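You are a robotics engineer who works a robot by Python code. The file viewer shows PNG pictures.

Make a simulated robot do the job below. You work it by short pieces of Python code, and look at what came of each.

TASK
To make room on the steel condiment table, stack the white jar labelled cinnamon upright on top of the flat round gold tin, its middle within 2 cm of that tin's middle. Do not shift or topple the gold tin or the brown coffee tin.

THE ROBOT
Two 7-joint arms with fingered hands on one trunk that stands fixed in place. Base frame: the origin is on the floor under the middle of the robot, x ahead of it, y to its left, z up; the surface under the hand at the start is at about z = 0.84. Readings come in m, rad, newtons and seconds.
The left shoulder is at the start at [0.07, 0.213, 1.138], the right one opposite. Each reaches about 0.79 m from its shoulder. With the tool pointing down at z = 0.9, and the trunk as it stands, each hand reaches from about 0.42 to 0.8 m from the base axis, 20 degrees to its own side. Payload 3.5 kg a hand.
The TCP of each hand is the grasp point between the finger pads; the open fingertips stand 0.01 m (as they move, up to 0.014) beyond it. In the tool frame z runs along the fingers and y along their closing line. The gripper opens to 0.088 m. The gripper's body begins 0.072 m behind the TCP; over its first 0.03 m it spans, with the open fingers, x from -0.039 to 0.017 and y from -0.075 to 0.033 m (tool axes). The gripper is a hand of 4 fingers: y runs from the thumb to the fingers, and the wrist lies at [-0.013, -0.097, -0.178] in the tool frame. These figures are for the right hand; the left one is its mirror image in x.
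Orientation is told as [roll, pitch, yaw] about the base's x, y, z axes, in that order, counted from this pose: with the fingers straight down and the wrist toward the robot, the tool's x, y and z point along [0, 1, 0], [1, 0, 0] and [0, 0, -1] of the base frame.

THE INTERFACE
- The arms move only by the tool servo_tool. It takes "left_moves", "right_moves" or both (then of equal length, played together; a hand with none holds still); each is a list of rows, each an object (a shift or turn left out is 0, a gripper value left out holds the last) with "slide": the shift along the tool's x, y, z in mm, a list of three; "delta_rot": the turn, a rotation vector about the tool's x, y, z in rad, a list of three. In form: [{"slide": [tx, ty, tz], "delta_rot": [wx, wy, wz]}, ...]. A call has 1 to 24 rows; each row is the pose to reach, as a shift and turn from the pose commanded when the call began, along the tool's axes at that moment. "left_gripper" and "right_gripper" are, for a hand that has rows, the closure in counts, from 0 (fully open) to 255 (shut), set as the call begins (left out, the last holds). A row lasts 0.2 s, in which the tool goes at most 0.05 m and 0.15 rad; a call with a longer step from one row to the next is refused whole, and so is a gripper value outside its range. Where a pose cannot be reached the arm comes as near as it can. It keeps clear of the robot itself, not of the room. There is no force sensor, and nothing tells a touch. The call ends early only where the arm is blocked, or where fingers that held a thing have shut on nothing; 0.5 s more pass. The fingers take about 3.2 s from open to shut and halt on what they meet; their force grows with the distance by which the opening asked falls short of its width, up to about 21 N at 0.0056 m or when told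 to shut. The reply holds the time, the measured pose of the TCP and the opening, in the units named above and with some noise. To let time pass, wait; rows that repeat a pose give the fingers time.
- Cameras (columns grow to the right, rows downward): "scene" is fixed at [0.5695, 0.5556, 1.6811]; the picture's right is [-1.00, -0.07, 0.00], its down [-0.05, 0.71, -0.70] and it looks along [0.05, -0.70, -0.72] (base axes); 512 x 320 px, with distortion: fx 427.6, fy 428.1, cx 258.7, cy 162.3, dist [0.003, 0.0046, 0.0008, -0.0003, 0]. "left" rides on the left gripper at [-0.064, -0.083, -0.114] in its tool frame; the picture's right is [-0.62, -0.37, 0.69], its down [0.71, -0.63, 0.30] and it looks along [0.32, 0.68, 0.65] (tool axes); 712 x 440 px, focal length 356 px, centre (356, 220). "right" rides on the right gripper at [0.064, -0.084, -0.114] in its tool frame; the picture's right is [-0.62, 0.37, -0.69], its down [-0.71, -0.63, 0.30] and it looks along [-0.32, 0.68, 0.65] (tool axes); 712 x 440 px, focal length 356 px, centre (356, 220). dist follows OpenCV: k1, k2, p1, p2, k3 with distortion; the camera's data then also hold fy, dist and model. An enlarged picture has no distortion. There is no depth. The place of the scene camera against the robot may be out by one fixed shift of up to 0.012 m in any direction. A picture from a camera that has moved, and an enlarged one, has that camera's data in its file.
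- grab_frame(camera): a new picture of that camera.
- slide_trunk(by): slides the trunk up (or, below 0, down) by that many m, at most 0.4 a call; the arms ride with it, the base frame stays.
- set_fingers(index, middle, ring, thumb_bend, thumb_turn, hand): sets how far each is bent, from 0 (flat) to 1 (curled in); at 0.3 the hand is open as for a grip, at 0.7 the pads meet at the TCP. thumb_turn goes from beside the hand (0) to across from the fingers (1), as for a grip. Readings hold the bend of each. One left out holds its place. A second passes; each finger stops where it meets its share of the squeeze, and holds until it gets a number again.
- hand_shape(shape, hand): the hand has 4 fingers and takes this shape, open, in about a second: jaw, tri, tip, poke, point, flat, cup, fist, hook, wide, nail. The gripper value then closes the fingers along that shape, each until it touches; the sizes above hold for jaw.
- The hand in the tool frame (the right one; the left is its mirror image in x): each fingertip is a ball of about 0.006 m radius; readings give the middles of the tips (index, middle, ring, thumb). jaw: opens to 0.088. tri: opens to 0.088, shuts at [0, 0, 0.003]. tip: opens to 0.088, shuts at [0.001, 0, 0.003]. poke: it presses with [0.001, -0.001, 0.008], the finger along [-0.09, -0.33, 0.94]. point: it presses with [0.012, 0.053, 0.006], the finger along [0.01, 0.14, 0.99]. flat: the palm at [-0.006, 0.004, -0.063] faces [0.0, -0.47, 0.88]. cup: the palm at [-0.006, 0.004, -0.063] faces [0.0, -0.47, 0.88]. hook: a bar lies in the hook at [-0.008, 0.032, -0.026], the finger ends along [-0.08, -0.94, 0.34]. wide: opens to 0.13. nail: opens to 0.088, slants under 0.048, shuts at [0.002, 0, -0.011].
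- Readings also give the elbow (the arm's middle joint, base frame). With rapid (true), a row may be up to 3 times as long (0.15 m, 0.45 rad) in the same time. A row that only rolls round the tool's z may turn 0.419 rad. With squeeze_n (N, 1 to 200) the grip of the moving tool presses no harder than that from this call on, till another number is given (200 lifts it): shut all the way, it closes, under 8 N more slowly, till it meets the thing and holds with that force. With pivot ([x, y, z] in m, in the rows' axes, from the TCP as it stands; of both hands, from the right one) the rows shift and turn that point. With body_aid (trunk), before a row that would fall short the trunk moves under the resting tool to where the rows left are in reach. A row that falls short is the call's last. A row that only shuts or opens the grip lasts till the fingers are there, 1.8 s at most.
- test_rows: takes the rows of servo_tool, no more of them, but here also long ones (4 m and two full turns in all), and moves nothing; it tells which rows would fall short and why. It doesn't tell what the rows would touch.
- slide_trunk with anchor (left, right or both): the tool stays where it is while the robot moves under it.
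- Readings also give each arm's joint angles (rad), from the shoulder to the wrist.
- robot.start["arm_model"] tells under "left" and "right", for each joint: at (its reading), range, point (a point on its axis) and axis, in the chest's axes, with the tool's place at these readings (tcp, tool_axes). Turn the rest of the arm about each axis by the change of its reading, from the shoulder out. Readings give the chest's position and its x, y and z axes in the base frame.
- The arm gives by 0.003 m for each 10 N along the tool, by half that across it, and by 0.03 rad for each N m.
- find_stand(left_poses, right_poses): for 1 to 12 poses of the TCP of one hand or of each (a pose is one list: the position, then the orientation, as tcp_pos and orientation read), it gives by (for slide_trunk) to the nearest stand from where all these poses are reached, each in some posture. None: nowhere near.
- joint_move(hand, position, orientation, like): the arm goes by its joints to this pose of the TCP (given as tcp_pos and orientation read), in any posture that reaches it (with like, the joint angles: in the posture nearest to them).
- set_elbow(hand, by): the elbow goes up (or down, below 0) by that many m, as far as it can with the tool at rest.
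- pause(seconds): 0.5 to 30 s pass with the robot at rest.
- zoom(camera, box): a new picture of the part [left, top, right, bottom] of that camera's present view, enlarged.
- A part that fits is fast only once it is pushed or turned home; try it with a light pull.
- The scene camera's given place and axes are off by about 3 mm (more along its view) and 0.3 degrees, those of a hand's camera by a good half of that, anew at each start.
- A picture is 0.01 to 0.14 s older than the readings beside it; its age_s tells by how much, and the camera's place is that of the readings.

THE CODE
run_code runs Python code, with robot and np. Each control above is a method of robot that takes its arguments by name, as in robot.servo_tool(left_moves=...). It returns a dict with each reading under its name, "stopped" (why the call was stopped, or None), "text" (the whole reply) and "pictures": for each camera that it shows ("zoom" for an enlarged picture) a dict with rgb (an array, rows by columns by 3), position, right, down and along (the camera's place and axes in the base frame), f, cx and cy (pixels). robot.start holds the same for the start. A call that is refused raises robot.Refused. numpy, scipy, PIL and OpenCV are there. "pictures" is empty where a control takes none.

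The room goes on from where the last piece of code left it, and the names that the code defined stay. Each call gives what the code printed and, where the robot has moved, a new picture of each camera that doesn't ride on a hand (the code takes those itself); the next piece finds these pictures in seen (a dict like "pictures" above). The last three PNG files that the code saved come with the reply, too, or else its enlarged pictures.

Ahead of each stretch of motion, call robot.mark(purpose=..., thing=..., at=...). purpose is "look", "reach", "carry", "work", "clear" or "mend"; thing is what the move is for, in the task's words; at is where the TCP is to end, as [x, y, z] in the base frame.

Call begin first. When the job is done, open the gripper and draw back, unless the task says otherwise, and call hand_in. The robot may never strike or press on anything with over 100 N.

Request:
begin()

```text
The code runs in /workdir/runs/start0.
time: 0.0
left_tcp_pos: [0.504, 0.2489, 1.3005]
left_orientation: [-0.001, 0.001, 0.0]
left_opening: 0.0874
left_shape: jaw
left_bend: [0.3, 0.3, 0.3, 0.3, 0.97]
left_fingertips: [[-0.005, 0.0488, 0.0024], [0.0091, 0.0503, 0.0032], [0.0228, 0.0499, -0.0004], [0.0006, -0.0501, 0.0009]]
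left_joint angles: [2.885, 0.379, 0.696, 1.237, 1.229, -0.764, -0.857]
left_elbow: [0.1635, 0.3063, 1.4048]
right_tcp_pos: [0.4711, -0.1603, 1.2571]
right_orientation: [-0.001, 0.001, 0.001]
right_opening: 0.0878
right_shape: jaw
right_bend: [0.3, 0.3, 0.3, 0.3, 0.97]
right_fingertips: [[0.0052, 0.0495, 0.0022], [-0.0089, 0.0506, 0.0026], [-0.0229, 0.0499, 0.0002], [-0.0001, -0.0501, 0.0011]]
right_joint angles: [2.965, 0.365, 0.808, 1.621, 1.089, -0.665, -0.422]
right_elbow: [0.1376, -0.3003, 1.4141]
trunk travel left (down, up): [-0.701, 0.139]
chest position: [0.0028, 0.0009, 1.1374]
chest axes: [[1.0, 0.0004, -0.0024], [-0.0004, 1.0, -0.0002], [0.0024, 0.0002, 1.0]]
at 0 s; pictures: scene
```

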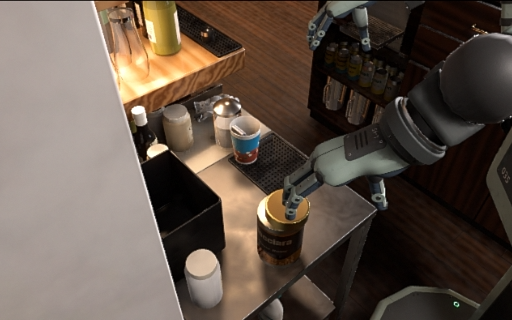

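```python
from PIL import Image
import json
print(robot.start.keys())
print(robot.start['arm_model'])
def sv(p,name):
    Image.fromarray(p['rgb']).save(name)
r=robot.zoom(camera='scene',box=[120,60,400,320]); sv(r['pictures']['zoom'],'z.png'); print(r['pictures']['zoom']['rgb'].shape)
L0=robot.grab_frame(camera='left')['pictures']['left']; sv(L0,'l.png')
R0=robot.grab_frame(camera='right')['pictures']['right']; sv(R0,'r.png')
for p in (L0,R0,robot.start['pictures']['scene']):
    print({k:v for k,v in p.items() if k!='rgb'})
```

```text
dict_keys(['stopped', 'text', 'time', 'left_tcp_pos', 'left_orientation', 'left_opening', 'left_shape', 'left_bend', 'left_fingertips', 'left_joint angles', 'left_elbow', 'right_tcp_pos', 'right_orientation', 'right_opening', 'right_shape', 'right_bend', 'right_fingertips', 'right_joint angles', 'right_elbow', 'trunk travel left (down, up)', 'chest position', 'chest axes', 'pictures', 'arm_model'])
{'left': {'at': [2.8852, 0.37909, 0.69621, 1.23674, 1.22871, -0.7648, -0.85608], 'range': [[-1.15192, 2.96706], [-0.40143, 2.56563], [-2.56563, 2.56563], [0.03491, 2.51327], [-1.46608, 1.46608], [-2.00713, 2.00713], [-3.00197, 3.00197]], 'point': [[0.0673, 0.1451, 0.0004], [0.0673, 0.2126, 0.0004], [0.088, 0.2454, 0.08], [0.1594, 0.3045, 0.2668], [0.3431, 0.2224, 0.364], [0.4008, 0.2602, 0.3423], [0.434, 0.2603, 0.2985]], 'axis': [[0.0, -1.0, -0.0002], [-0.9679, -0.0001, 0.2513], [-0.2335, -0.3698, -0.8993], [0.5494, 0.7129, -0.4358], [-0.0424, 0.5447, 0.8376], [0.6018, -0.6553, 0.4566], [-0.6048, -0.0005, 0.7964]], 'slides': [False, False, False, False, False, False, False], 'tcp': [0.4983, 0.2477, 0.1649], 'tool_axes': [[-0.0004, 1.0, 0.0003], [1.0, 0.0004, 0.0037], [0.0037, 0.0003, -1.0]]}, 'right': {'at': [2.96479, 0.36512, 0.80756, 1.62176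, 1.08996, -0.6648, -0.42202], 'range': [[-1.15192, 2.96706], [-0.40143, 2.56563], [-2.56563, 2.56563], [0.03491, 2.51327], [-1.46608, 1.46608], [-2.00713, 2.00713], [-3.00197, 3.00197]], 'point': [[0.0673, -0.1457, 0.0003], [0.0673, -0.2132, 0.0003], [0.0817, -0.2448, 0.0817], [0.1361, -0.2991, 0.2756], [0.3006, -0.155, 0.3217], [0.3675, -0.1732, 0.301], [0.4007, -0.1732, 0.2572]], 'axis': [[0.0, -1.0, -0.0002], [0.9848, 0.0, -0.1736], [0.1621, -0.3573, 0.9198], [-0.6687, 0.6457, 0.3687], [-0.1989, 0.3224, -0.9255], [-0.3258, -0.9124, -0.2479], [0.6048, 0.0004, -0.7964]], 'slides': [False, False, False, False, False, False, False], 'tcp': [0.465, -0.1606, 0.1235], 'tool_axes': [[-0.0004, 1.0, 0.0002], [1.0, 0.0004, 0.0037], [0.0037, 0.0002, -1.0]]}}
(320, 512, 3)
{'position': array([0.4223, 0.1834, 1.414 ]), 'right': array([-0.3678, -0.62  , -0.6931]), 'down': array([-0.6299,  0.7144, -0.3048]), 'along': array([ 0.6841,  0.3245, -0.6532]), 'f': 355.7, 'cx': 356.0, 'cy': 220.0, 'age_s': 0.103}
{'position': array([ 0.3887, -0.0949,  1.3726]), 'right': array([ 0.3698, -0.6192,  0.6928]), 'down': array([-0.6299, -0.7151, -0.303 ]), 'along': array([ 0.683 , -0.3243, -0.6545]), 'f': 355.7, 'cx': 356.0, 'cy': 220.0, 'age_s': 0.075}
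{'position': array([0.5695, 0.5556, 1.6811]), 'right': array([-0.9975, -0.0712,  0.    ]), 'down': array([-0.0509,  0.7137, -0.6986]), 'along': array([ 0.0497, -0.6969, -0.7155]), 'f': 427.6, 'cx': 258.7, 'cy': 162.3, 'fy': 428.1, 'dist': array([ 0.003 ,  0.0046,  0.0008, -0.0003,  0.    ]), 'model': 'radial', 'age_s': 0.105}
at 0 s; pictures: z.png, l.png, r.png
```

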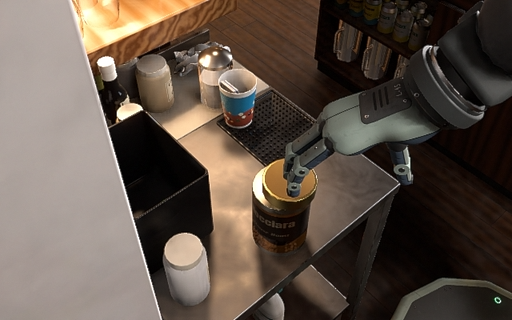

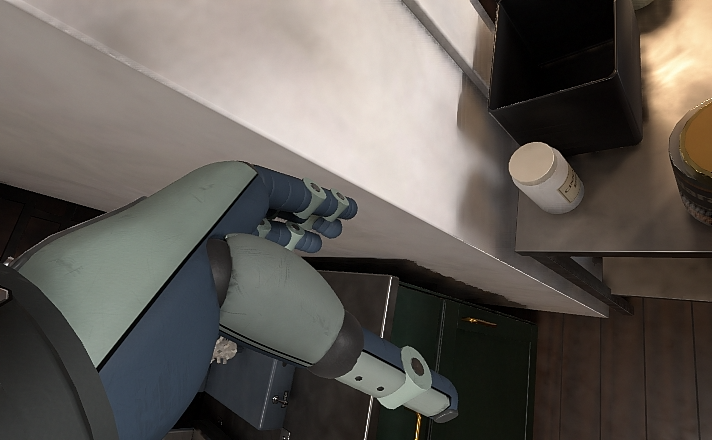

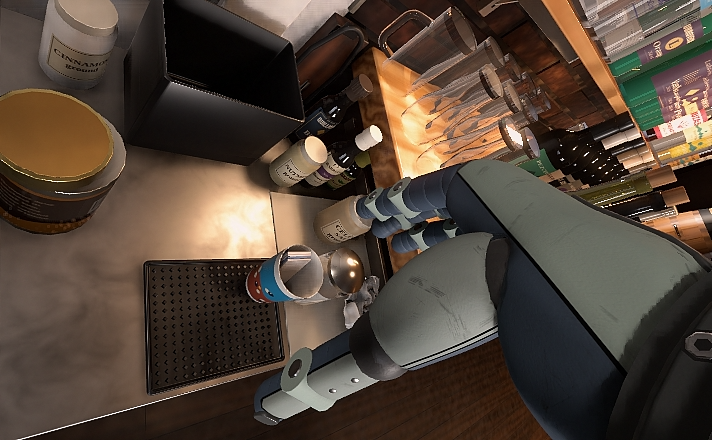

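```python
Z={}
def zm(cam,box,name,scale=1):
    p=robot.zoom(camera=cam,box=box)['pictures']['zoom']
    Z[name]=p
    im=Image.fromarray(p['rgb'])
    if scale!=1: im=im.resize((im.width*scale,im.height*scale),Image.LANCZOS)
    im.save(name+'.png')
    print(name,p['rgb'].shape,{k:v for k,v in p.items() if k!='rgb'})
    return p
zm('scene',[220,180,348,270],'s_tin',2)
zm('scene',[150,235,262,315],'s_jar',2)
zm('right',[0,0,300,250],'r_tin',2)
```

```text
s_tin (320, 512, 3) {'position': array([0.5695, 0.5556, 1.6811]), 'right': array([-0.9975, -0.0712,  0.    ]), 'down': array([-0.0509,  0.7137, -0.6986]), 'along': array([ 0.0497, -0.6969, -0.7155]), 'f': 1523.2, 'cx': 165.8, 'cy': -63.0, 'age_s': 0.105}
s_jar (320, 512, 3) {'position': array([0.5695, 0.5556, 1.6811]), 'right': array([-0.9975, -0.0712,  0.    ]), 'down': array([-0.0509,  0.7137, -0.6986]), 'along': array([ 0.0497, -0.6969, -0.7155]), 'f': 1714.8, 'cx': 467.0, 'cy': -290.9, 'age_s': 0.105}
r_tin (440, 712, 3) {'position': array([ 0.3887, -0.0949,  1.3726]), 'right': array([ 0.3698, -0.6192,  0.6928]), 'down': array([-0.6299, -0.7151, -0.303 ]), 'along': array([ 0.683 , -0.3243, -0.6545]), 'f': 626.1, 'cx': 626.6, 'cy': 387.2, 'age_s': 0.075}
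at 0 s; pictures: s_tin.png, s_jar.png, r_tin.png
```

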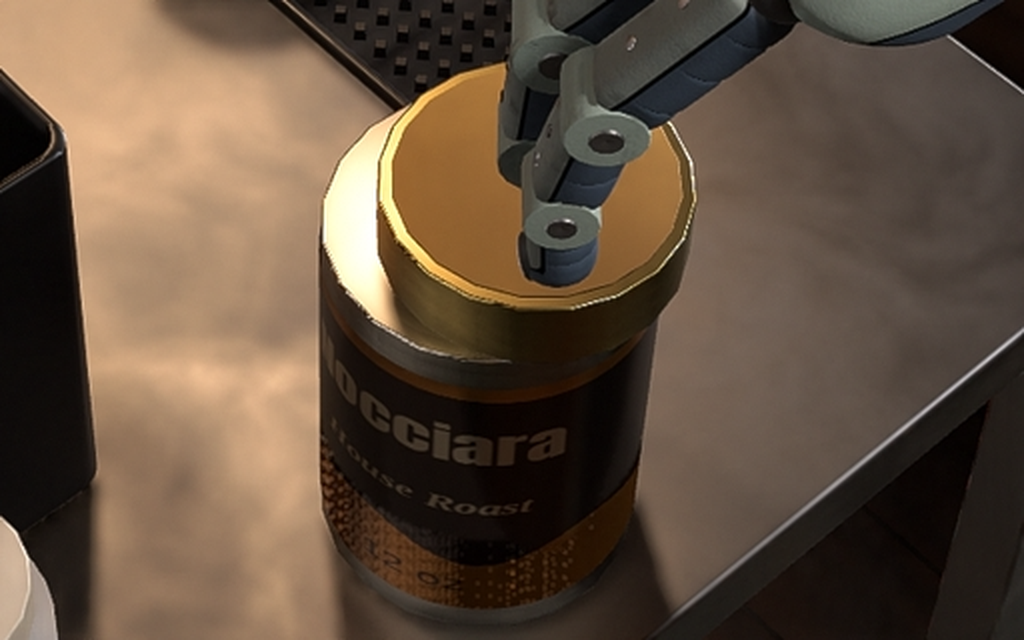

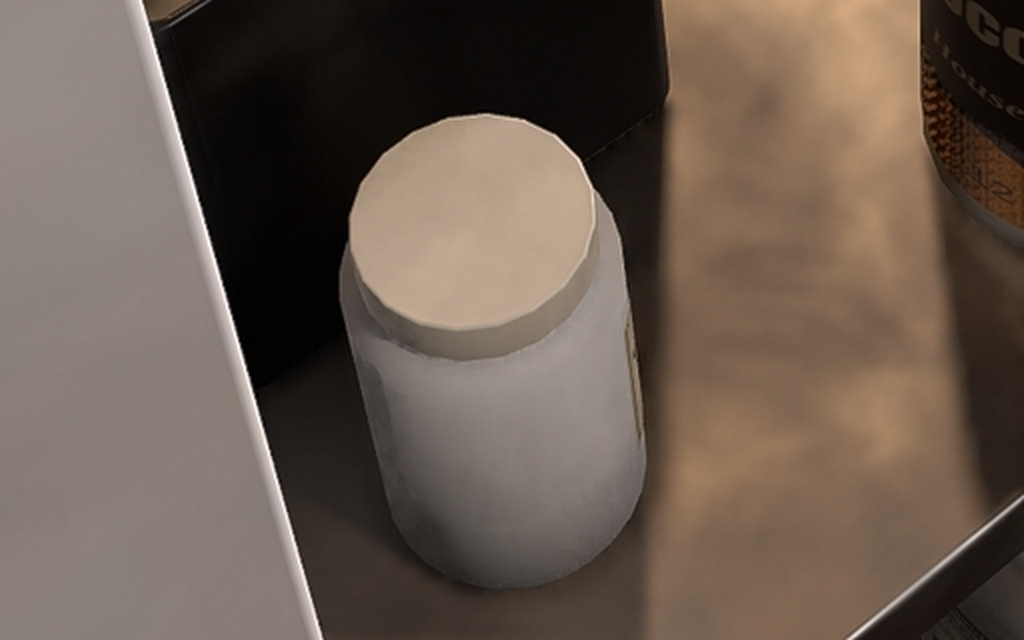

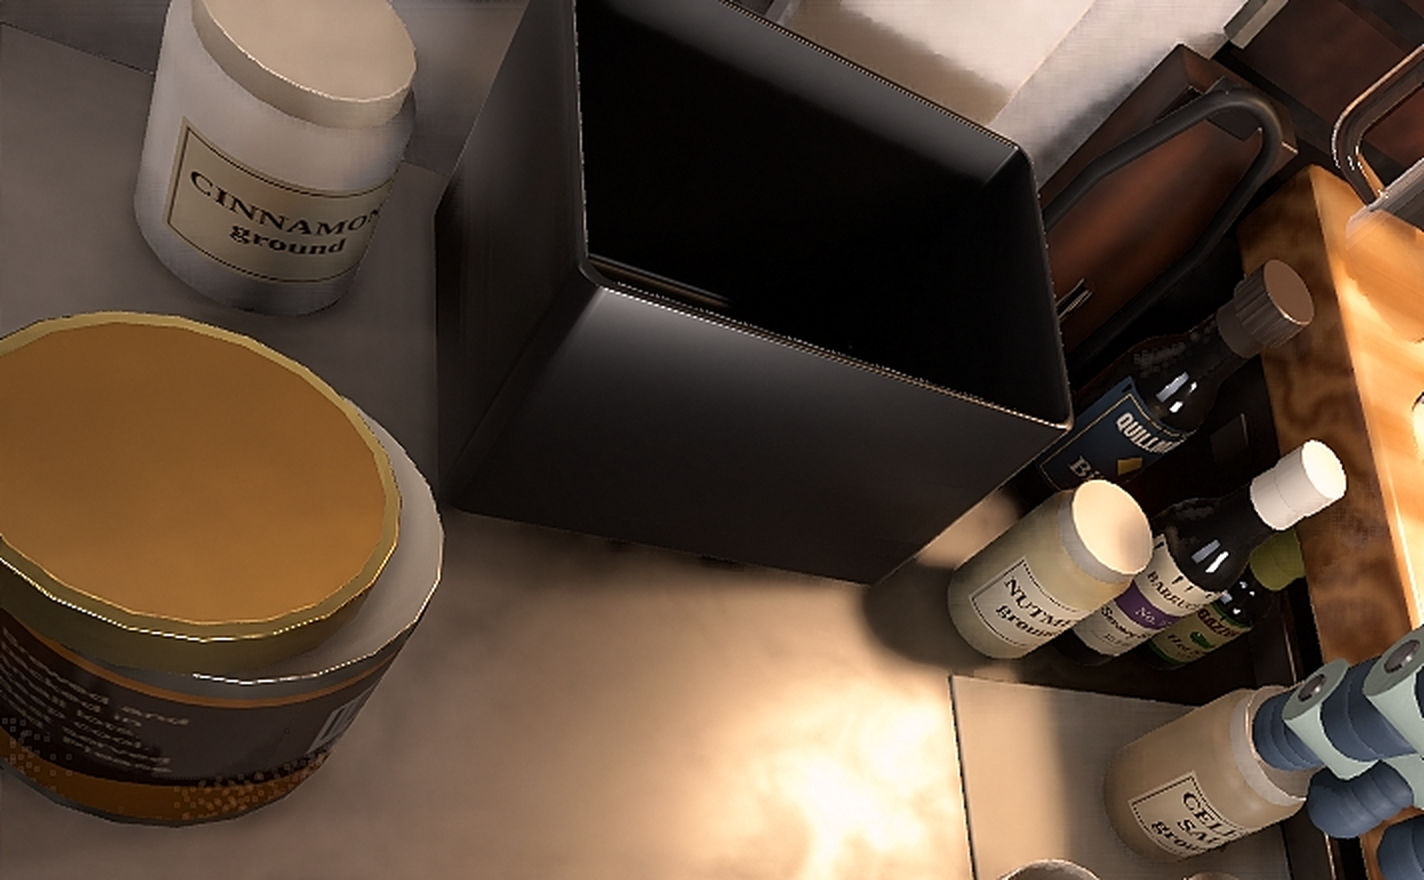

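```python
zm('left',[470,120,632,220],'l_jar',2)
zm('right',[0,75,260,235],'r_tin2',2)
zm('right',[0,0,162,100],'r_jar',2)
```

```text
l_jar (440, 712, 3) {'position': array([0.4223, 0.1834, 1.414 ]), 'right': array([-0.3678, -0.62  , -0.6931]), 'down': array([-0.6299,  0.7144, -0.3048]), 'along': array([ 0.6841,  0.3245, -0.6532]), 'f': 1563.5, 'cx': -501.0, 'cy': 439.8, 'age_s': 0.103}
r_tin2 (440, 712, 3) {'position': array([ 0.3887, -0.0949,  1.3726]), 'right': array([ 0.3698, -0.6192,  0.6928]), 'down': array([-0.6299, -0.7151, -0.303 ]), 'along': array([ 0.683 , -0.3243, -0.6545]), 'f': 974.2, 'cx': 974.9, 'cy': 398.0, 'age_s': 0.075}
r_jar (440, 712, 3) {'position': array([ 0.3887, -0.0949,  1.3726]), 'right': array([ 0.3698, -0.6192,  0.6928]), 'down': array([-0.6299, -0.7151, -0.303 ]), 'along': array([ 0.683 , -0.3243, -0.6545]), 'f': 1563.5, 'cx': 1564.6, 'cy': 966.9, 'age_s': 0.075}
at 0 s; pictures: l_jar.png, r_tin2.png, r_jar.png
```

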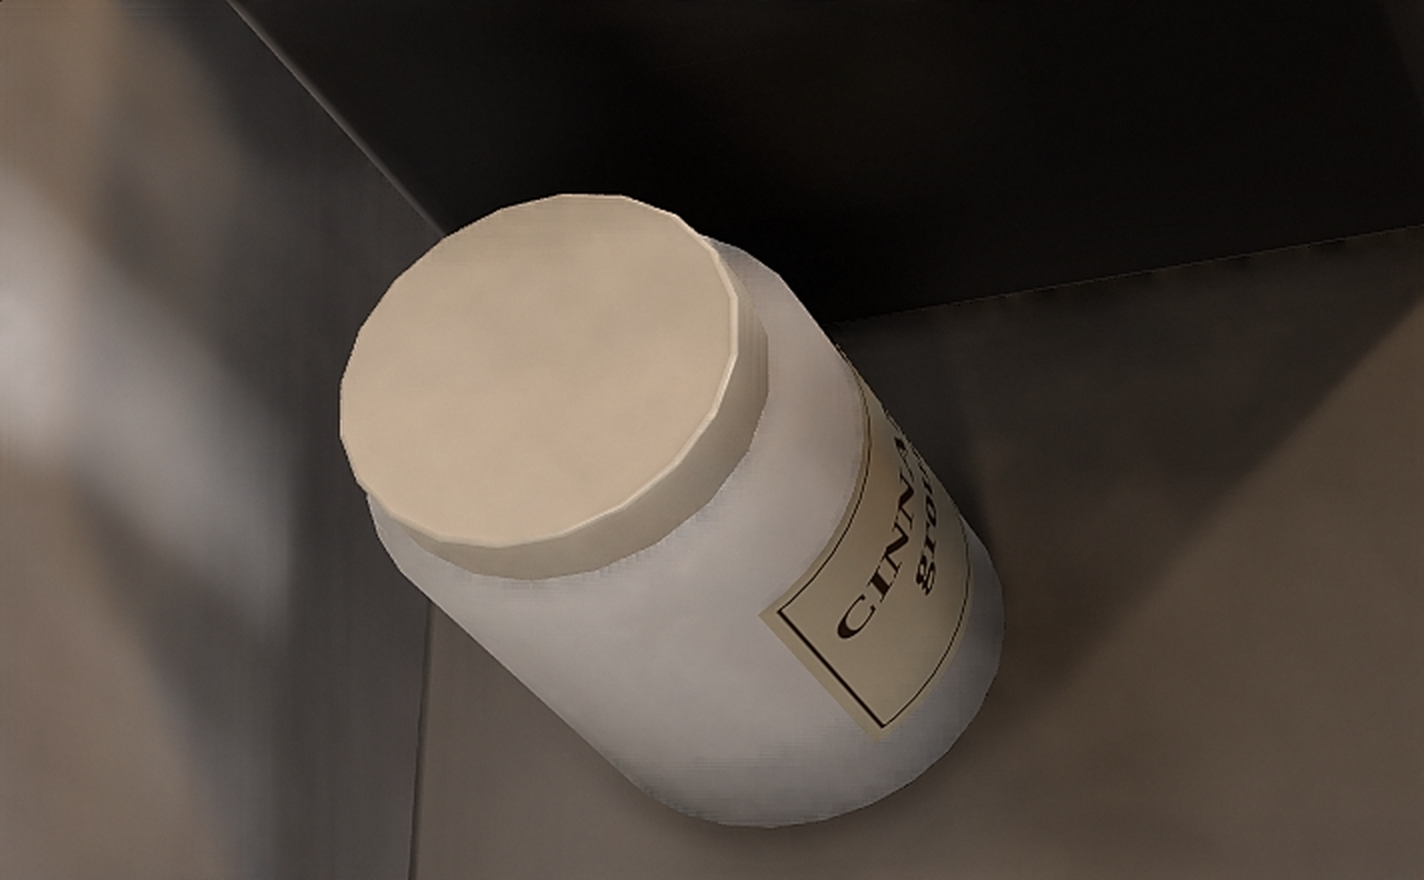

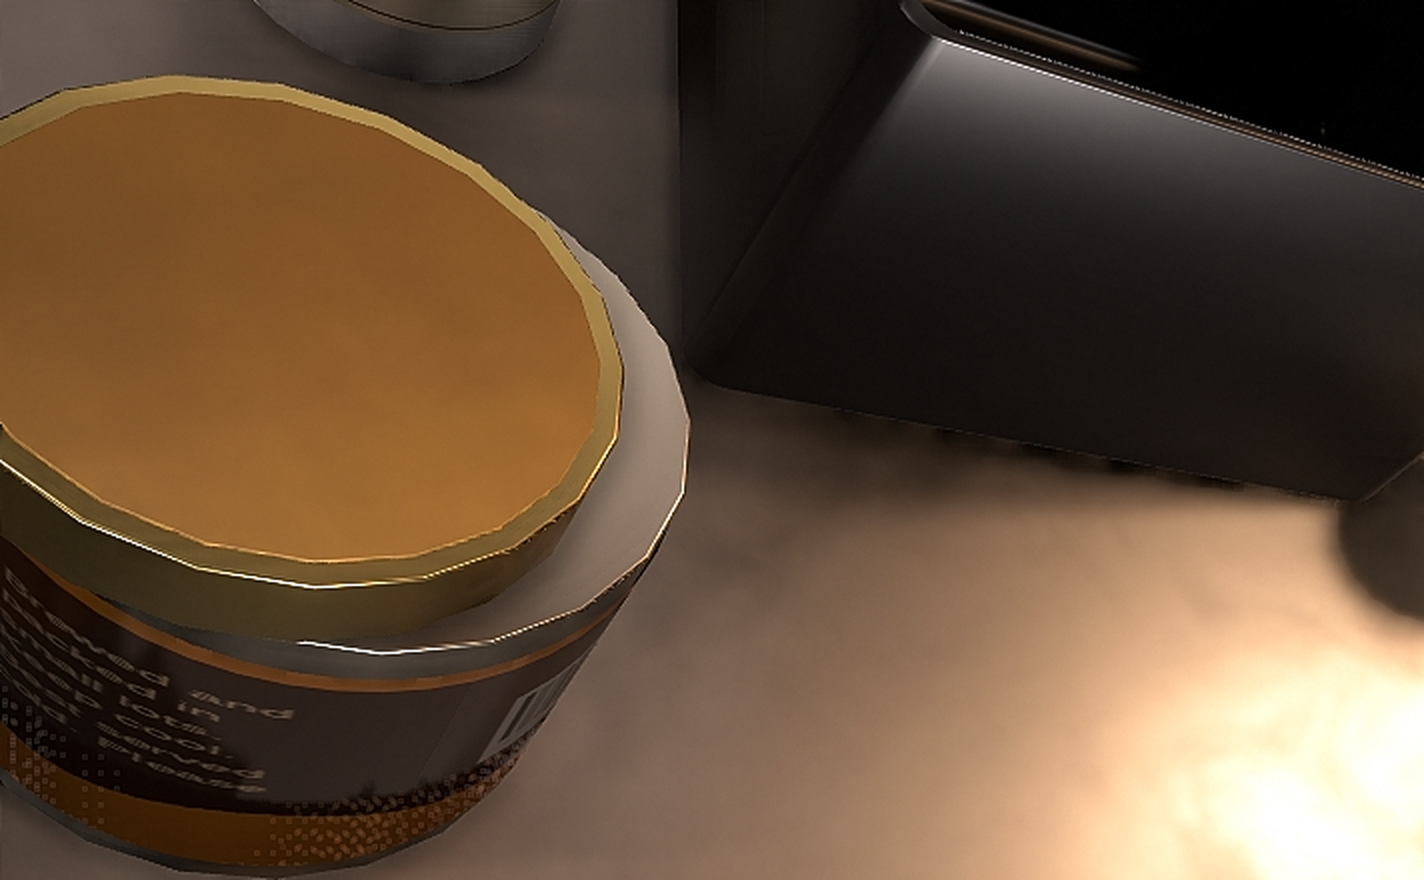

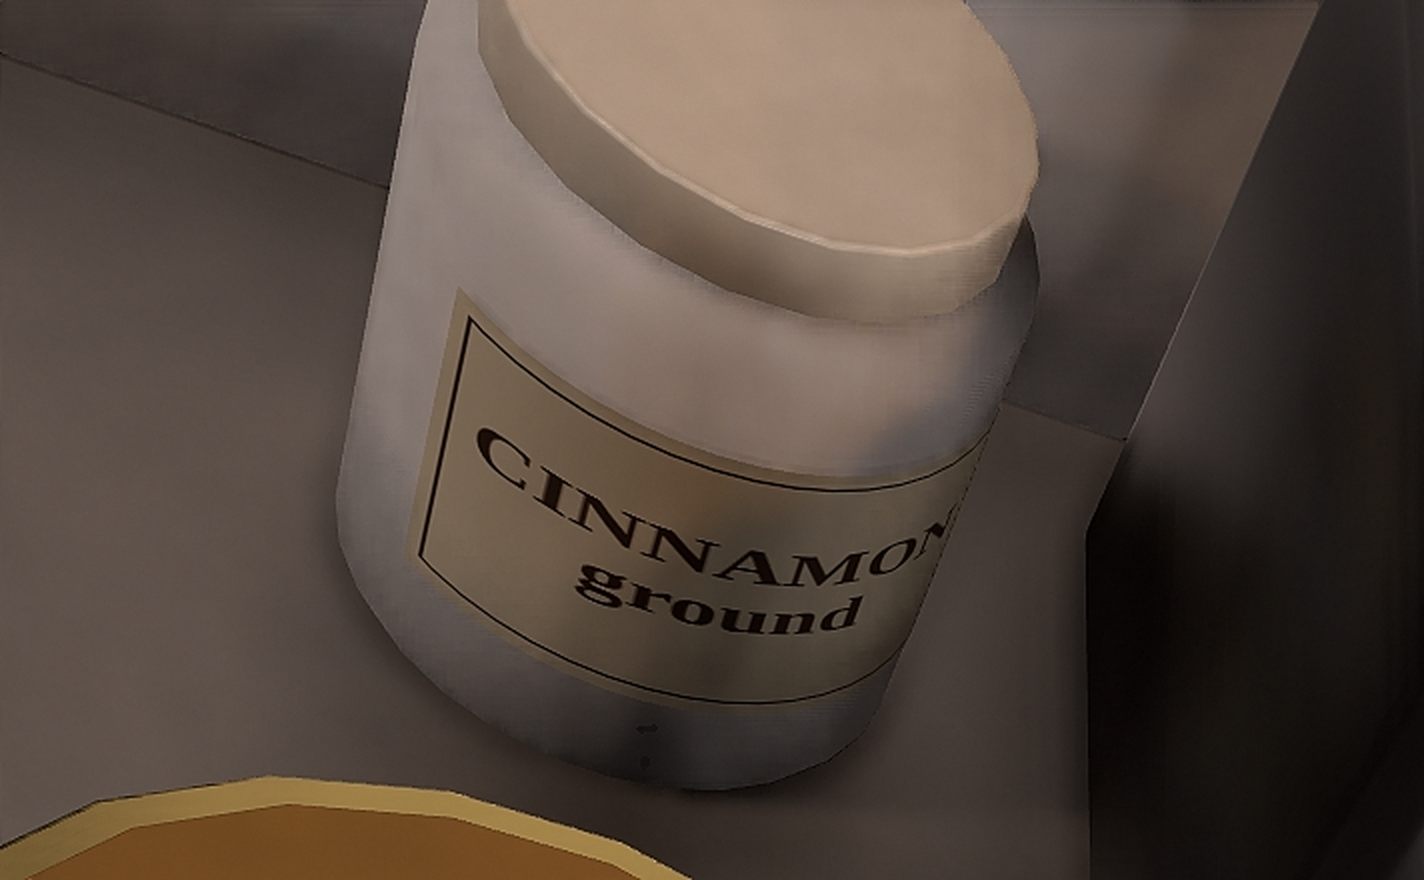

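```python
zm('left',[532,95,712,235],'l_tin',2)
def ray(p,u,v):
    d=p['along']+p['right']*(u-p['cx'])/p['f']+p['down']*(v-p['cy'])/p.get('fy',p['f'])
    return p['position'],d/np.linalg.norm(d)
def proj(p,X):
    d=np.asarray(X)-p['position']
    z=d@p['along']
    return np.stack([p['cx']+p['f']*(d@p['right'])/z,p['cy']+p.get('fy',p['f'])*(d@p['down'])/z],-1)
def onz(p,u,v,z):
    o,d=ray(p,u,v); return o+d*(z-o[2])/d[2]
def tri(obs):
    A=np.zeros((3,3));b=np.zeros(3)
    for p,u,v in obs:
        o,d=ray(p,u,v);M=np.eye(3)-np.outer(d,d);A+=M;b+=M@o
    X=np.linalg.solve(A,b)
    return X,[np.linalg.norm(np.cross(X-ray(p,u,v)[0],ray(p,u,v)[1])) for p,u,v in obs]
from scipy.optimize import least_squares
def fitc(sets,x0):
    def res(x):
        out=[]
        for n,pts in sets:
            for u,v in pts:
                X=onz(Z[n],u/2,v/2,x[2]); out.append(np.hypot(X[0]-x[0],X[1]-x[1])-x[3])
        return np.array(out)
    s=least_squares(res,x0); return s.x,np.round(s.fun*1000,1)
lidL=('l_jar',[(560,194),(622,196),(678,216),(718,250),(737,297),(737,358),(718,413),(682,463),(628,505),(563,534),(497,546),(438,540),(388,515),(355,480),(341,434),(341,385),(360,329),(396,279),(443,237),(500,209)])
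lidR=('r_jar',[(505,0),(520,40),(577,105),(655,168),(746,218),(832,248),(912,254),(977,243),(1020,212),(1039,165),(1034,110),(1003,45)])
lidS=('s_jar',[(485,113),(527,120),(563,142),(587,175),(596,213),(590,253),(569,289),(535,316),(494,330),(450,331),(408,317),(374,292),(354,259),(349,220),(358,183),(381,150),(415,128),(446,117)])
for s in ([lidL,lidR],[lidL,lidS],[lidR,lidS],[lidL,lidR,lidS]):
    print(fitc(s,[0.7,0.1,0.95,0.03]))
tinR=('r_tin2',[(0,120),(66,90),(168,75),(280,84),(388,115),(481,164),(553,224),(602,294),(623,368),(617,438),(583,500),(518,547),(428,578),(316,586),(196,567),(82,521),(0,460)])
tinS=('s_tin',[(503,63),(462,72),(421,95),(392,130),(378,172),(380,216),(400,256),(435,288),(480,306),(533,311),(587,306),(635,290),(672,256),(693,215),(696,183),(688,152),(671,122)])
print(fitc([tinR,tinS],[0.55,0.05,1.0,0.045]))
print(tri([(Z['l_jar'],779/2,611/2),(Z['r_jar'],470/2,317/2)]))
print(tri([(Z['l_jar'],884/2,728/2),(Z['r_jar'],420/2,556/2)]))
```

```text
l_tin (440, 712, 3) {'position': array([0.4223, 0.1834, 1.414 ]), 'right': array([-0.3678, -0.62  , -0.6931]), 'down': array([-0.6299,  0.7144, -0.3048]), 'along': array([ 0.6841,  0.3245, -0.6532]), 'f': 1118.0, 'cx': -406.9, 'cy': 392.9, 'age_s': 0.103}
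(array([0.70865917, 0.13799133, 0.96848146, 0.02898107]), array([ 0.1, -0.1, -0.1,  0.1, -0.2, -0.3, -0.2, -0.1, -0.4, -0.6, -0.4,
       -0.2, -0.1,  0.2, -0.1,  0.1,  0.2,  0.2,  0.5,  0.2,  0.2,  0.9,
        0.5,  0.4,  0.3,  0.4, -0.1, -0.1, -0.3, -0.4, -0.3, -0.1]))
(array([0.70677404, 0.13742116, 0.97356425, 0.02895051]), array([-1.9, -1.9, -1.5, -0.9, -0.7, -0.2,  0.5,  0.9,  0.9,  0.9,  1. ,
        1. ,  0.7,  0.5, -0.2, -0.6, -0.9, -1.4, -1.4, -1.9,  1.3,  0.8,
       -0.1, -0.9, -1.1, -0.8, -0.4, -0.2, -0.5, -0.7, -1. , -0.4,  0.4,
        1.2,  2.2,  2.9,  2.3,  1.9]))
(array([0.70716108, 0.13588221, 0.9718522 , 0.02924591]), array([ 0.8,  1.5,  1.1,  0.9,  0.6,  0.5, -0.4, -0.8, -1.4, -1.8, -1.9,
       -1.8,  0.5,  0.1, -0.7, -1.3, -1.4, -0.9, -0.2,  0. , -0.2, -0.4,
       -0.8, -0.3,  0.3,  1. ,  1.8,  2.3,  1.7,  1.2]))
(array([0.70704757, 0.13682025, 0.97185893, 0.02914388]), array([-1.8, -2.1, -2. , -1.6, -1.6, -1.2, -0.5, -0. ,  0.1,  0.3,  0.7,
        1.1,  1. ,  1.1,  0.5,  0.2, -0.1, -0.6, -0.8, -1.5,  0.4,  1.3,
        1.2,  1.2,  1.2,  1.3,  0.5,  0.2, -0.3, -0.9, -1.2, -1.4,  1.6,
        1.1,  0.1, -0.8, -1.2, -1.1, -0.7, -0.7, -1. , -1.3, -1.5, -0.8,
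        0.1,  1.1,  2.3,  3. ,  2.6,  2.2]))
(array([0.55034874, 0.01989834, 1.01110491, 0.04430516]), array([-0.4, -0.2, -0.4, -0.5, -0.5, -0.6, -0.7, -1. , -1.3, -1.1, -0.6,
       -0.7, -0.5, -0.2,  0.1,  0.2, -0.2,  1. ,  1.3,  1.1,  0.3,  0.1,
        0.9,  1.6,  1.8,  0.8, -0.8, -0.9, -0.1, -0.5, -0. ,  0.4,  0.6,
        1.1]))
(array([0.67471701, 0.14044698, 0.92541713]), [np.float64(0.0003630694014248175), np.float64(0.00036306940142488605)])
(array([0.67464728, 0.14035191, 0.87234437]), [np.float64(0.0002935560242972845), np.float64(0.0002935560242974009)])
at 0 s; pictures: l_tin.png
```

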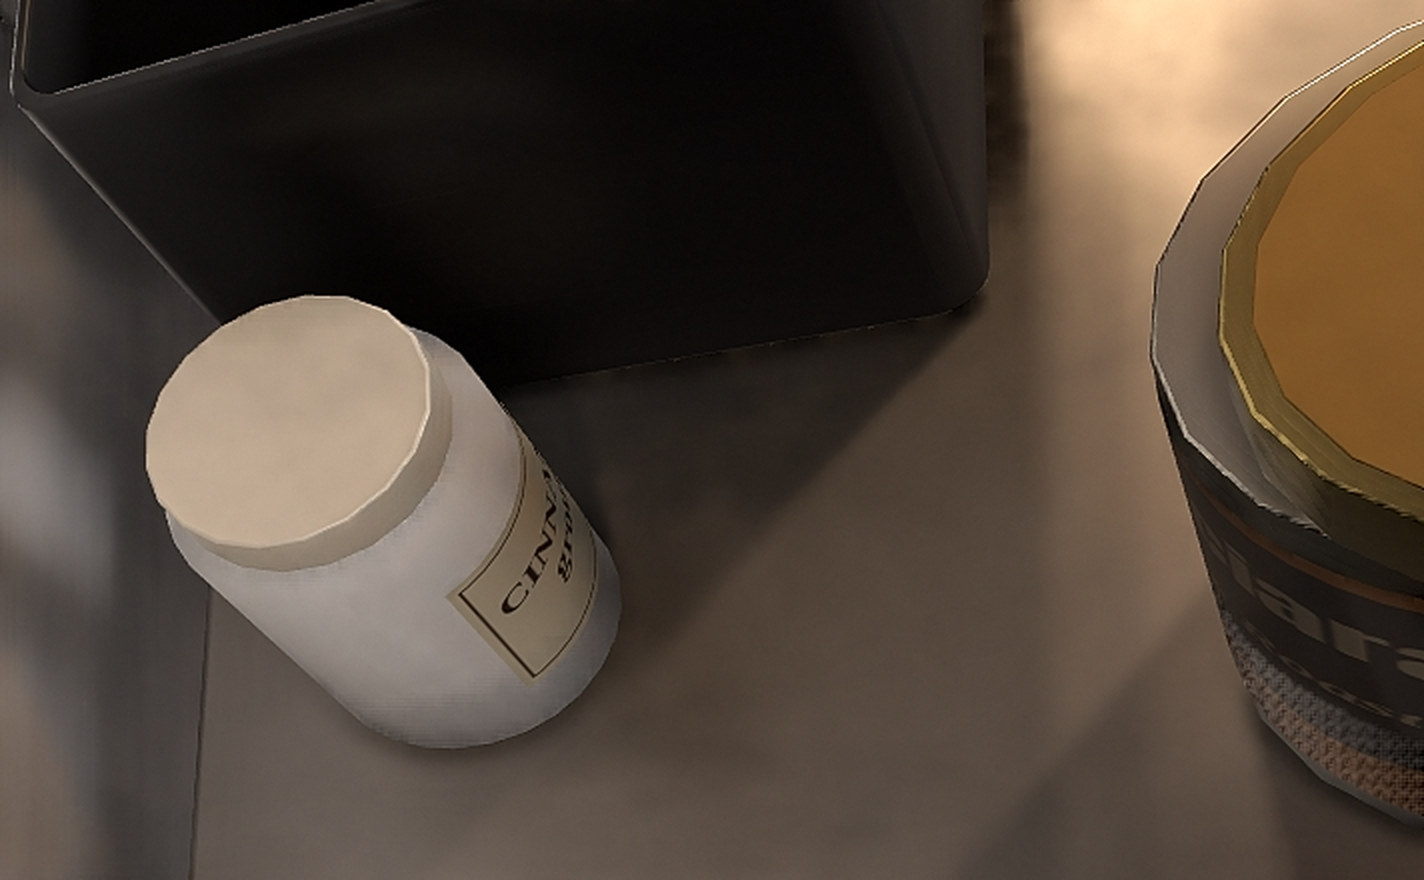

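```python
tinL=('l_tin',[(1424,38),(1348,88),(1267,167),(1222,252),(1219,340),(1254,416),(1323,478),(1424,521)])
print('gold',fitc([tinR,tinL],[0.55,0.05,1.0,0.045]))
inL=('l_tin',[(1424,62),(1375,95),(1300,167),(1256,245),(1252,325),(1283,396),(1347,452),(1424,487)])
inR=('r_tin2',[(0,145),(80,108),(178,93),(280,101),(379,129),(467,175),(535,232),(580,296),(600,362),(594,428),(562,484),(502,527),(420,554),(318,561),(207,544),(103,502),(15,442)])
print('gold inner',fitc([inR,inL],[0.55,0.05,1.0,0.045]))
cL=('l_tin',[(1395,31),(1283,99),(1202,179),(1156,267),(1151,356),(1184,436),(1250,498),(1325,535)])
cR=('r_tin2',[(620,275),(668,344),(690,420),(684,492),(649,557),(584,609),(494,641),(381,654),(300,642)])
print('coffee',fitc([cR,cL],[0.55,0.05,1.0,0.05]))
bL=('l_jar',[(665,802),(715,823),(770,829),(830,820),(885,795),(935,758),(975,710),(1000,655),(1004,600),(988,553)])
bR=('r_jar',[(338,540),(360,595),(400,650),(460,702),(540,748),(630,780),(715,792),(780,783),(832,760),(866,730)])
print('jar base',fitc([bR,bL],[0.7,0.14,0.84,0.034]))
# scene offset
def res(x):
    out=[]
    for (n,pts),c in ((lidS,[0.70866,0.13799,0.96848,0.02898]),(tinS,G)):
        p=dict(Z[n]);p['position']=p['position']+x
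        for u,v in pts:
            X=onz(p,u/2,v/2,c[2]);out.append(np.hypot(X[0]-c[0],X[1]-c[1])-c[3])
    return np.r_[out,x*0.02]
G=fitc([tinR,tinL],[0.55,0.05,1.0,0.045])[0]
s=least_squares(res,[0,0,0]);print(s.x,np.round(s.fun*1000,1))
S0=dict(robot.start['pictures']['scene']);S0['position']=S0['position']+s.x
soff=s.x
Image.fromarray(L0['rgb']).resize((1424,880),Image.LANCZOS).point(lambda v:int(255*(v/255)**0.6)).save('l.png')
Image.fromarray(R0['rgb']).resize((1424,880),Image.LANCZOS).point(lambda v:int(255*(v/255)**0.6)).save('r.png')
Image.fromarray(S0['rgb']).resize((1536,960),Image.LANCZOS).point(lambda v:int(255*(v/255)**0.6)).save('s.png')
```

```text
gold (array([0.55231762, 0.02174477, 1.005947  , 0.0445121 ]), array([-0.3,  0. , -0. , -0. ,  0.1,  0.1,  0. , -0.2, -0.5, -0.3,  0.1,
       -0.1, -0. ,  0.1,  0.3,  0.3, -0.2,  0.2,  0.1,  0.2,  0.3,  0.2,
        0.1, -0. , -0.5]))
gold inner (array([0.55186248, 0.02173519, 1.00739933, 0.04083904]), array([ 0.2, -0. , -0.1, -0.2, -0.1, -0.2, -0.2, -0.2, -0.2, -0.1,  0.2,
       -0.1, -0.2, -0.1,  0.1,  0.1,  0.4,  0.2,  0.2,  0.3,  0.5,  0.3,
        0.2, -0.2, -0.7]))
coffee (array([0.56280714, 0.0172763 , 0.98232631, 0.04961074]), array([-0.1, -0.2, -0.4, -0.2, -0. ,  0.1, -0.1,  0.5, -0. ,  0. ,  0.1,
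        0.3,  0.3,  0.2,  0.2, -0.1, -0.7]))
jar base (array([0.70917048, 0.13771408, 0.84656698, 0.03316577]), array([ 1.1,  0.7,  0.6,  0.4,  0.2,  0.3,  0.4,  0. , -0.2, -0.1, -0.3,
       -0.1, -0. , -0.2, -0.8, -1.1, -1. , -0.4,  0.1,  0.4]))
[ 0.00149836 -0.00087906 -0.00917347] [ 0.   0.  -0.4 -0.5 -0.3  0.4  1.   1.1  0.6 -0.  -0.8 -0.8 -0.5 -0.1
  0.6  1.1  0.6  0.3 -0.   0.3 -0.  -0.7 -0.7  0.2  1.1  1.6  0.7 -0.8
 -0.8  0.1 -0.4 -0.1  0.3  0.3  0.7  0.  -0.  -0.2]
at 0 s; pictures: l.png, r.png, s.png
```

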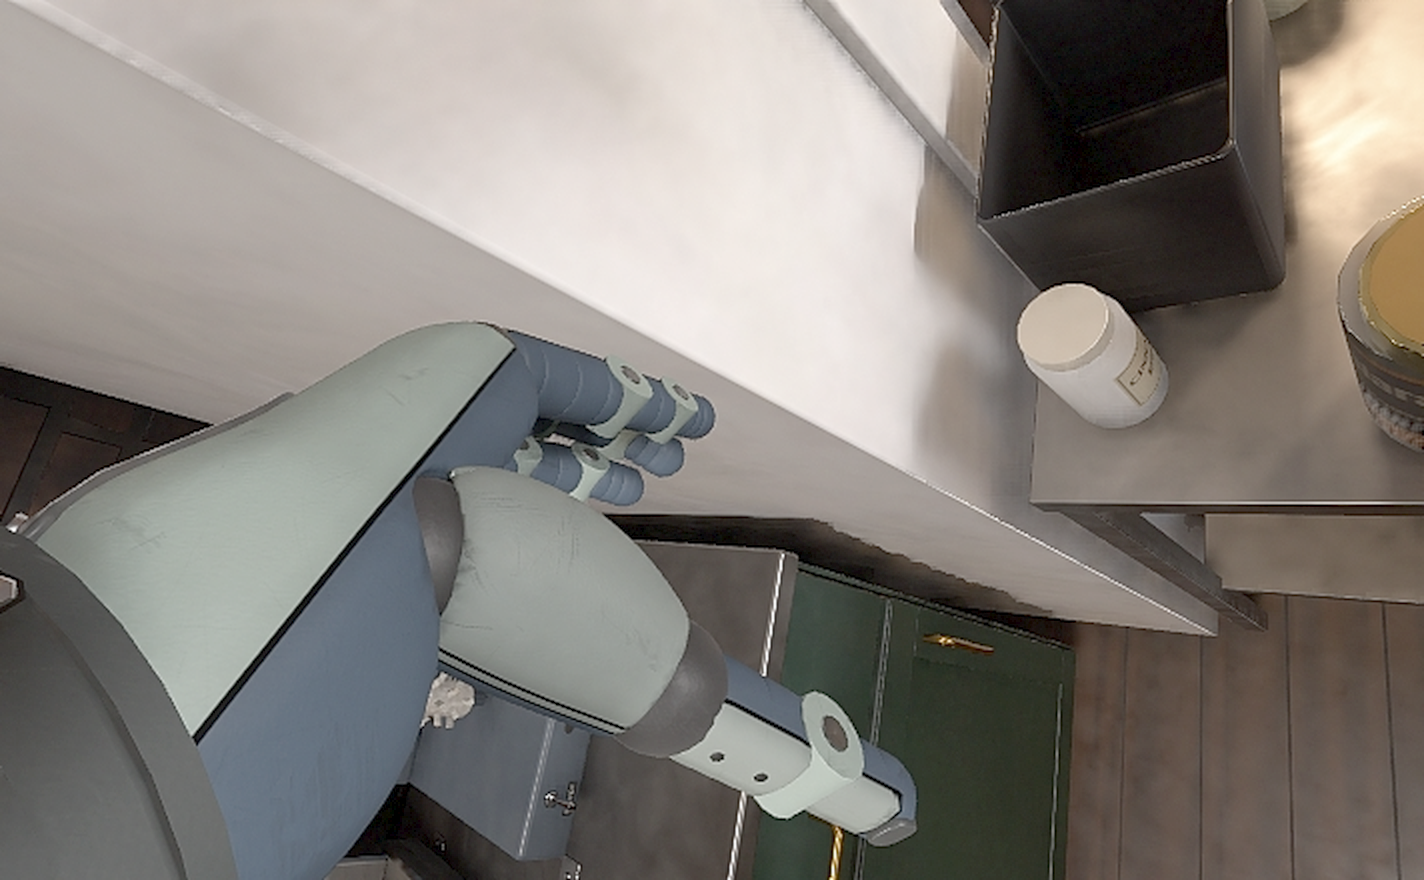

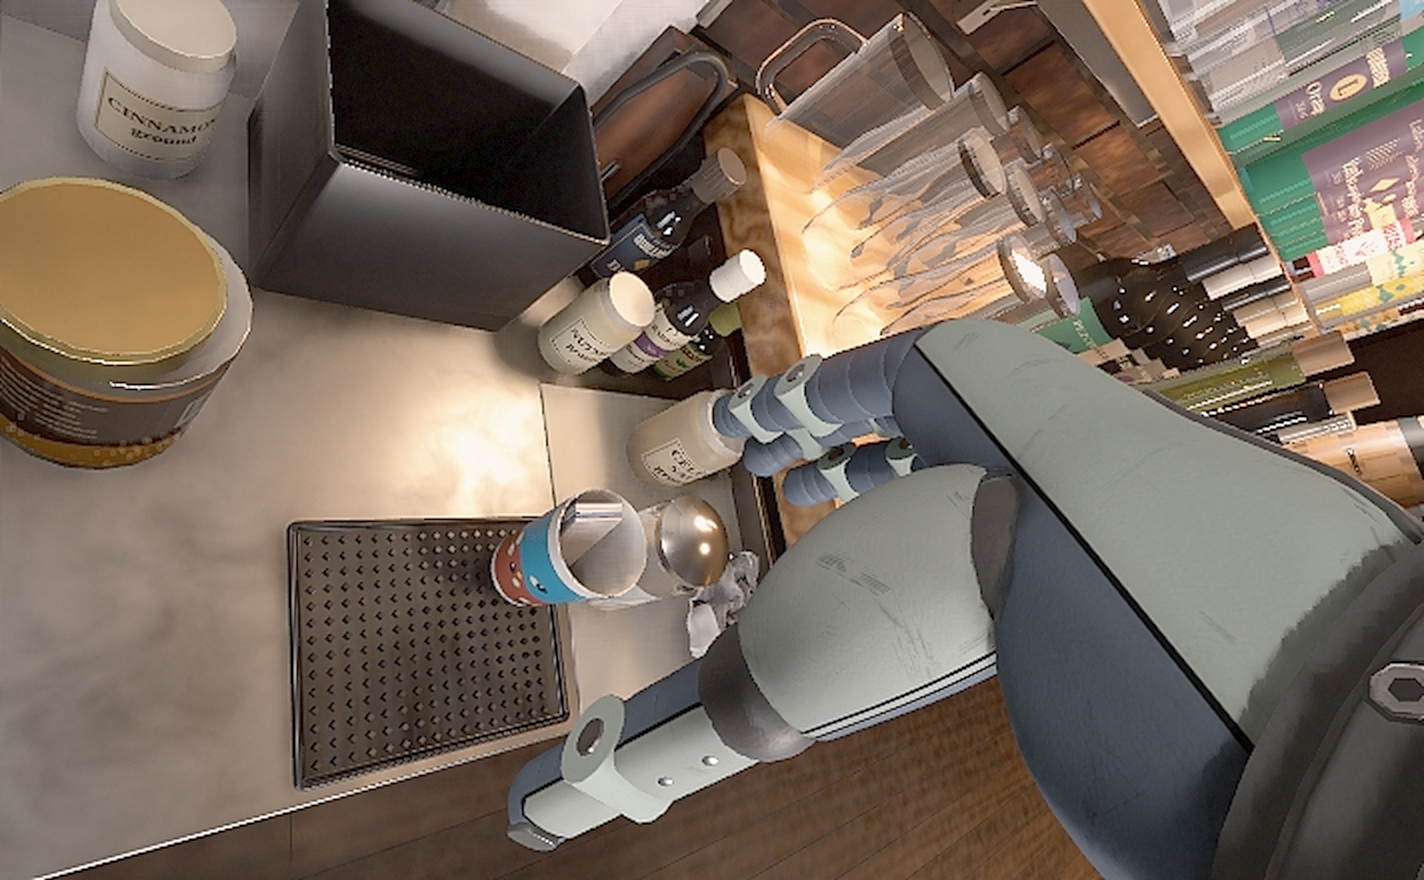

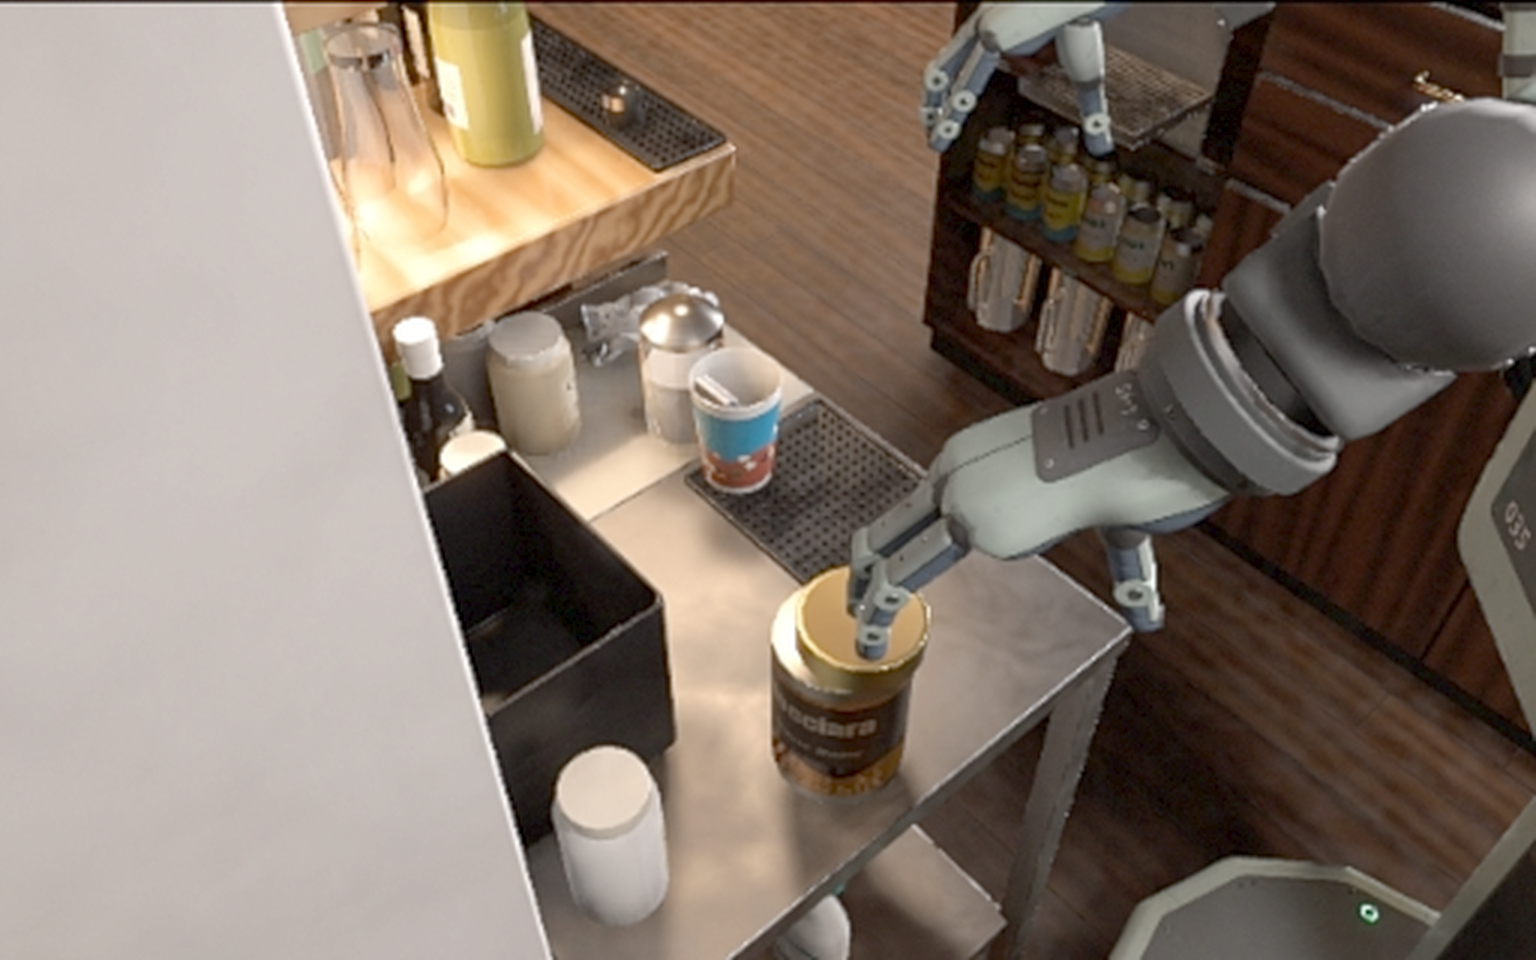

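```python
np.set_printoptions(precision=4,suppress=True)
print('box top near corner',tri([(L0,1232/2,150/2),(R0,333/2,158/2),(S0,660/3,600/3)]))
print('box bottom near corner',tri([(L0,1281/2,286/2),(R0,254/2,285/2),(S0,675/3,743/3)]))
print('box top far',tri([(R0,606/2,243/2),(S0,506/3,451/3)]))
zb=tri([(L0,1232/2,150/2),(R0,333/2,158/2),(S0,660/3,600/3)])[0][2]
print('box top left', onz(L0,980/2,222/2,zb))
zt=0.843
print('table corner L',onz(L0,1032/2,502/2,zt),onz(L0,1036/2,380/2,zt),onz(L0,1424/2,503/2,zt))
print('table S',onz(S0,1130/3,630/3,zt),onz(S0,735/3,955/3,zt))
print('table edge R',onz(Z['r_jar'],0,55/2,zt),onz(Z['r_jar'],1125/2,440/2,zt))
print('mat corner',tri([(R0,564/2,720/2),(S0,818/3,402/3)]))
# vertical edge of white cabinet: rays in xy
for (p,u,v) in [(L0,1215/2,634/2),(L0,900/2,470/2),(L0,500/2,256/2),(L0,100/2,47/2),(S0,278/3,5/3),(S0,420/3,500/3),(S0,549/3,955/3)]:
    o,d=ray(p,u,v);print(o[:2],np.degrees(np.arctan2(d[1],d[0])))
print(onz(L0,1215/2,634/2,0.0),onz(L0,1075/2,622/2,0.0))
def x2(a,b):
    o1,d1=ray(*a);o2,d2=ray(*b)
    t=np.linalg.solve(np.c_[d1[:2],-d2[:2]],(o2-o1)[:2]);return (o1+d1*t[0])
print(x2((L0,900/2,470/2),(S0,420/3,500/3)))
# top-down orthophotos
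import cv2
def ortho(p,z):
    xs=np.linspace(1.0,0.3,700);ys=np.linspace(0.4,-0.3,700)
    X,Y=np.meshgrid(xs,ys,indexing='ij')
    uv=proj(p,np.stack([X,Y,np.full_like(X,z)],-1)).astype(np.float32)
    return cv2.remap(p['rgb'],uv[...,0]-.5,uv[...,1]-.5,cv2.INTER_CUBIC)
Image.fromarray(np.hstack([ortho(L0,zt),ortho(S0,zt)])).point(lambda v:int(255*(v/255)**0.6)).save('o.png')
```

```text
box top near corner (array([0.6851, 0.0203, 1.0098]), [np.float64(0.0009685788056483338), np.float64(0.001249939200020372), np.float64(0.001327549664918637)])
box bottom near corner (array([0.6854, 0.022 , 0.8442]), [np.float64(0.0014281986529503534), np.float64(0.000766992419600362), np.float64(0.0009493073429377265)])
box top far (array([ 0.8196, -0.113 ,  1.0103]), [np.float64(0.0003935903941900502), np.float64(0.0003935903941899597)])
box top left [0.7859 0.1204 1.0098]
table corner L [0.6894 0.2455 0.843 ] [0.7672 0.1724 0.843 ] [0.5304 0.0867 0.843 ]
table S [ 0.3295 -0.1109  0.843 ] [0.6249 0.1835 0.843 ]
table edge R [0.7028 0.2345 0.843 ] [0.8034 0.1351 0.843 ]
mat corner (array([ 0.5962, -0.3711,  0.8415]), [np.float64(0.0002860334199736941), np.float64(0.0002860334199735608)])
[0.4223 0.1834] 17.78931252777866
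[0.4223 0.1834] 18.802339729145704
[0.4223 0.1834] 18.736875500536424
[0.4223 0.1834] 18.957920902673408
[0.571  0.5547] -64.04500942037876
[0.571  0.5547] -64.04338001476467
[0.571  0.5547] -63.90621562073698
[0.7132 0.2767 0.    ] [0.8593 0.4322 0.    ]
[0.7049 0.2796 0.9857]
at 0 s; pictures: o.png
```

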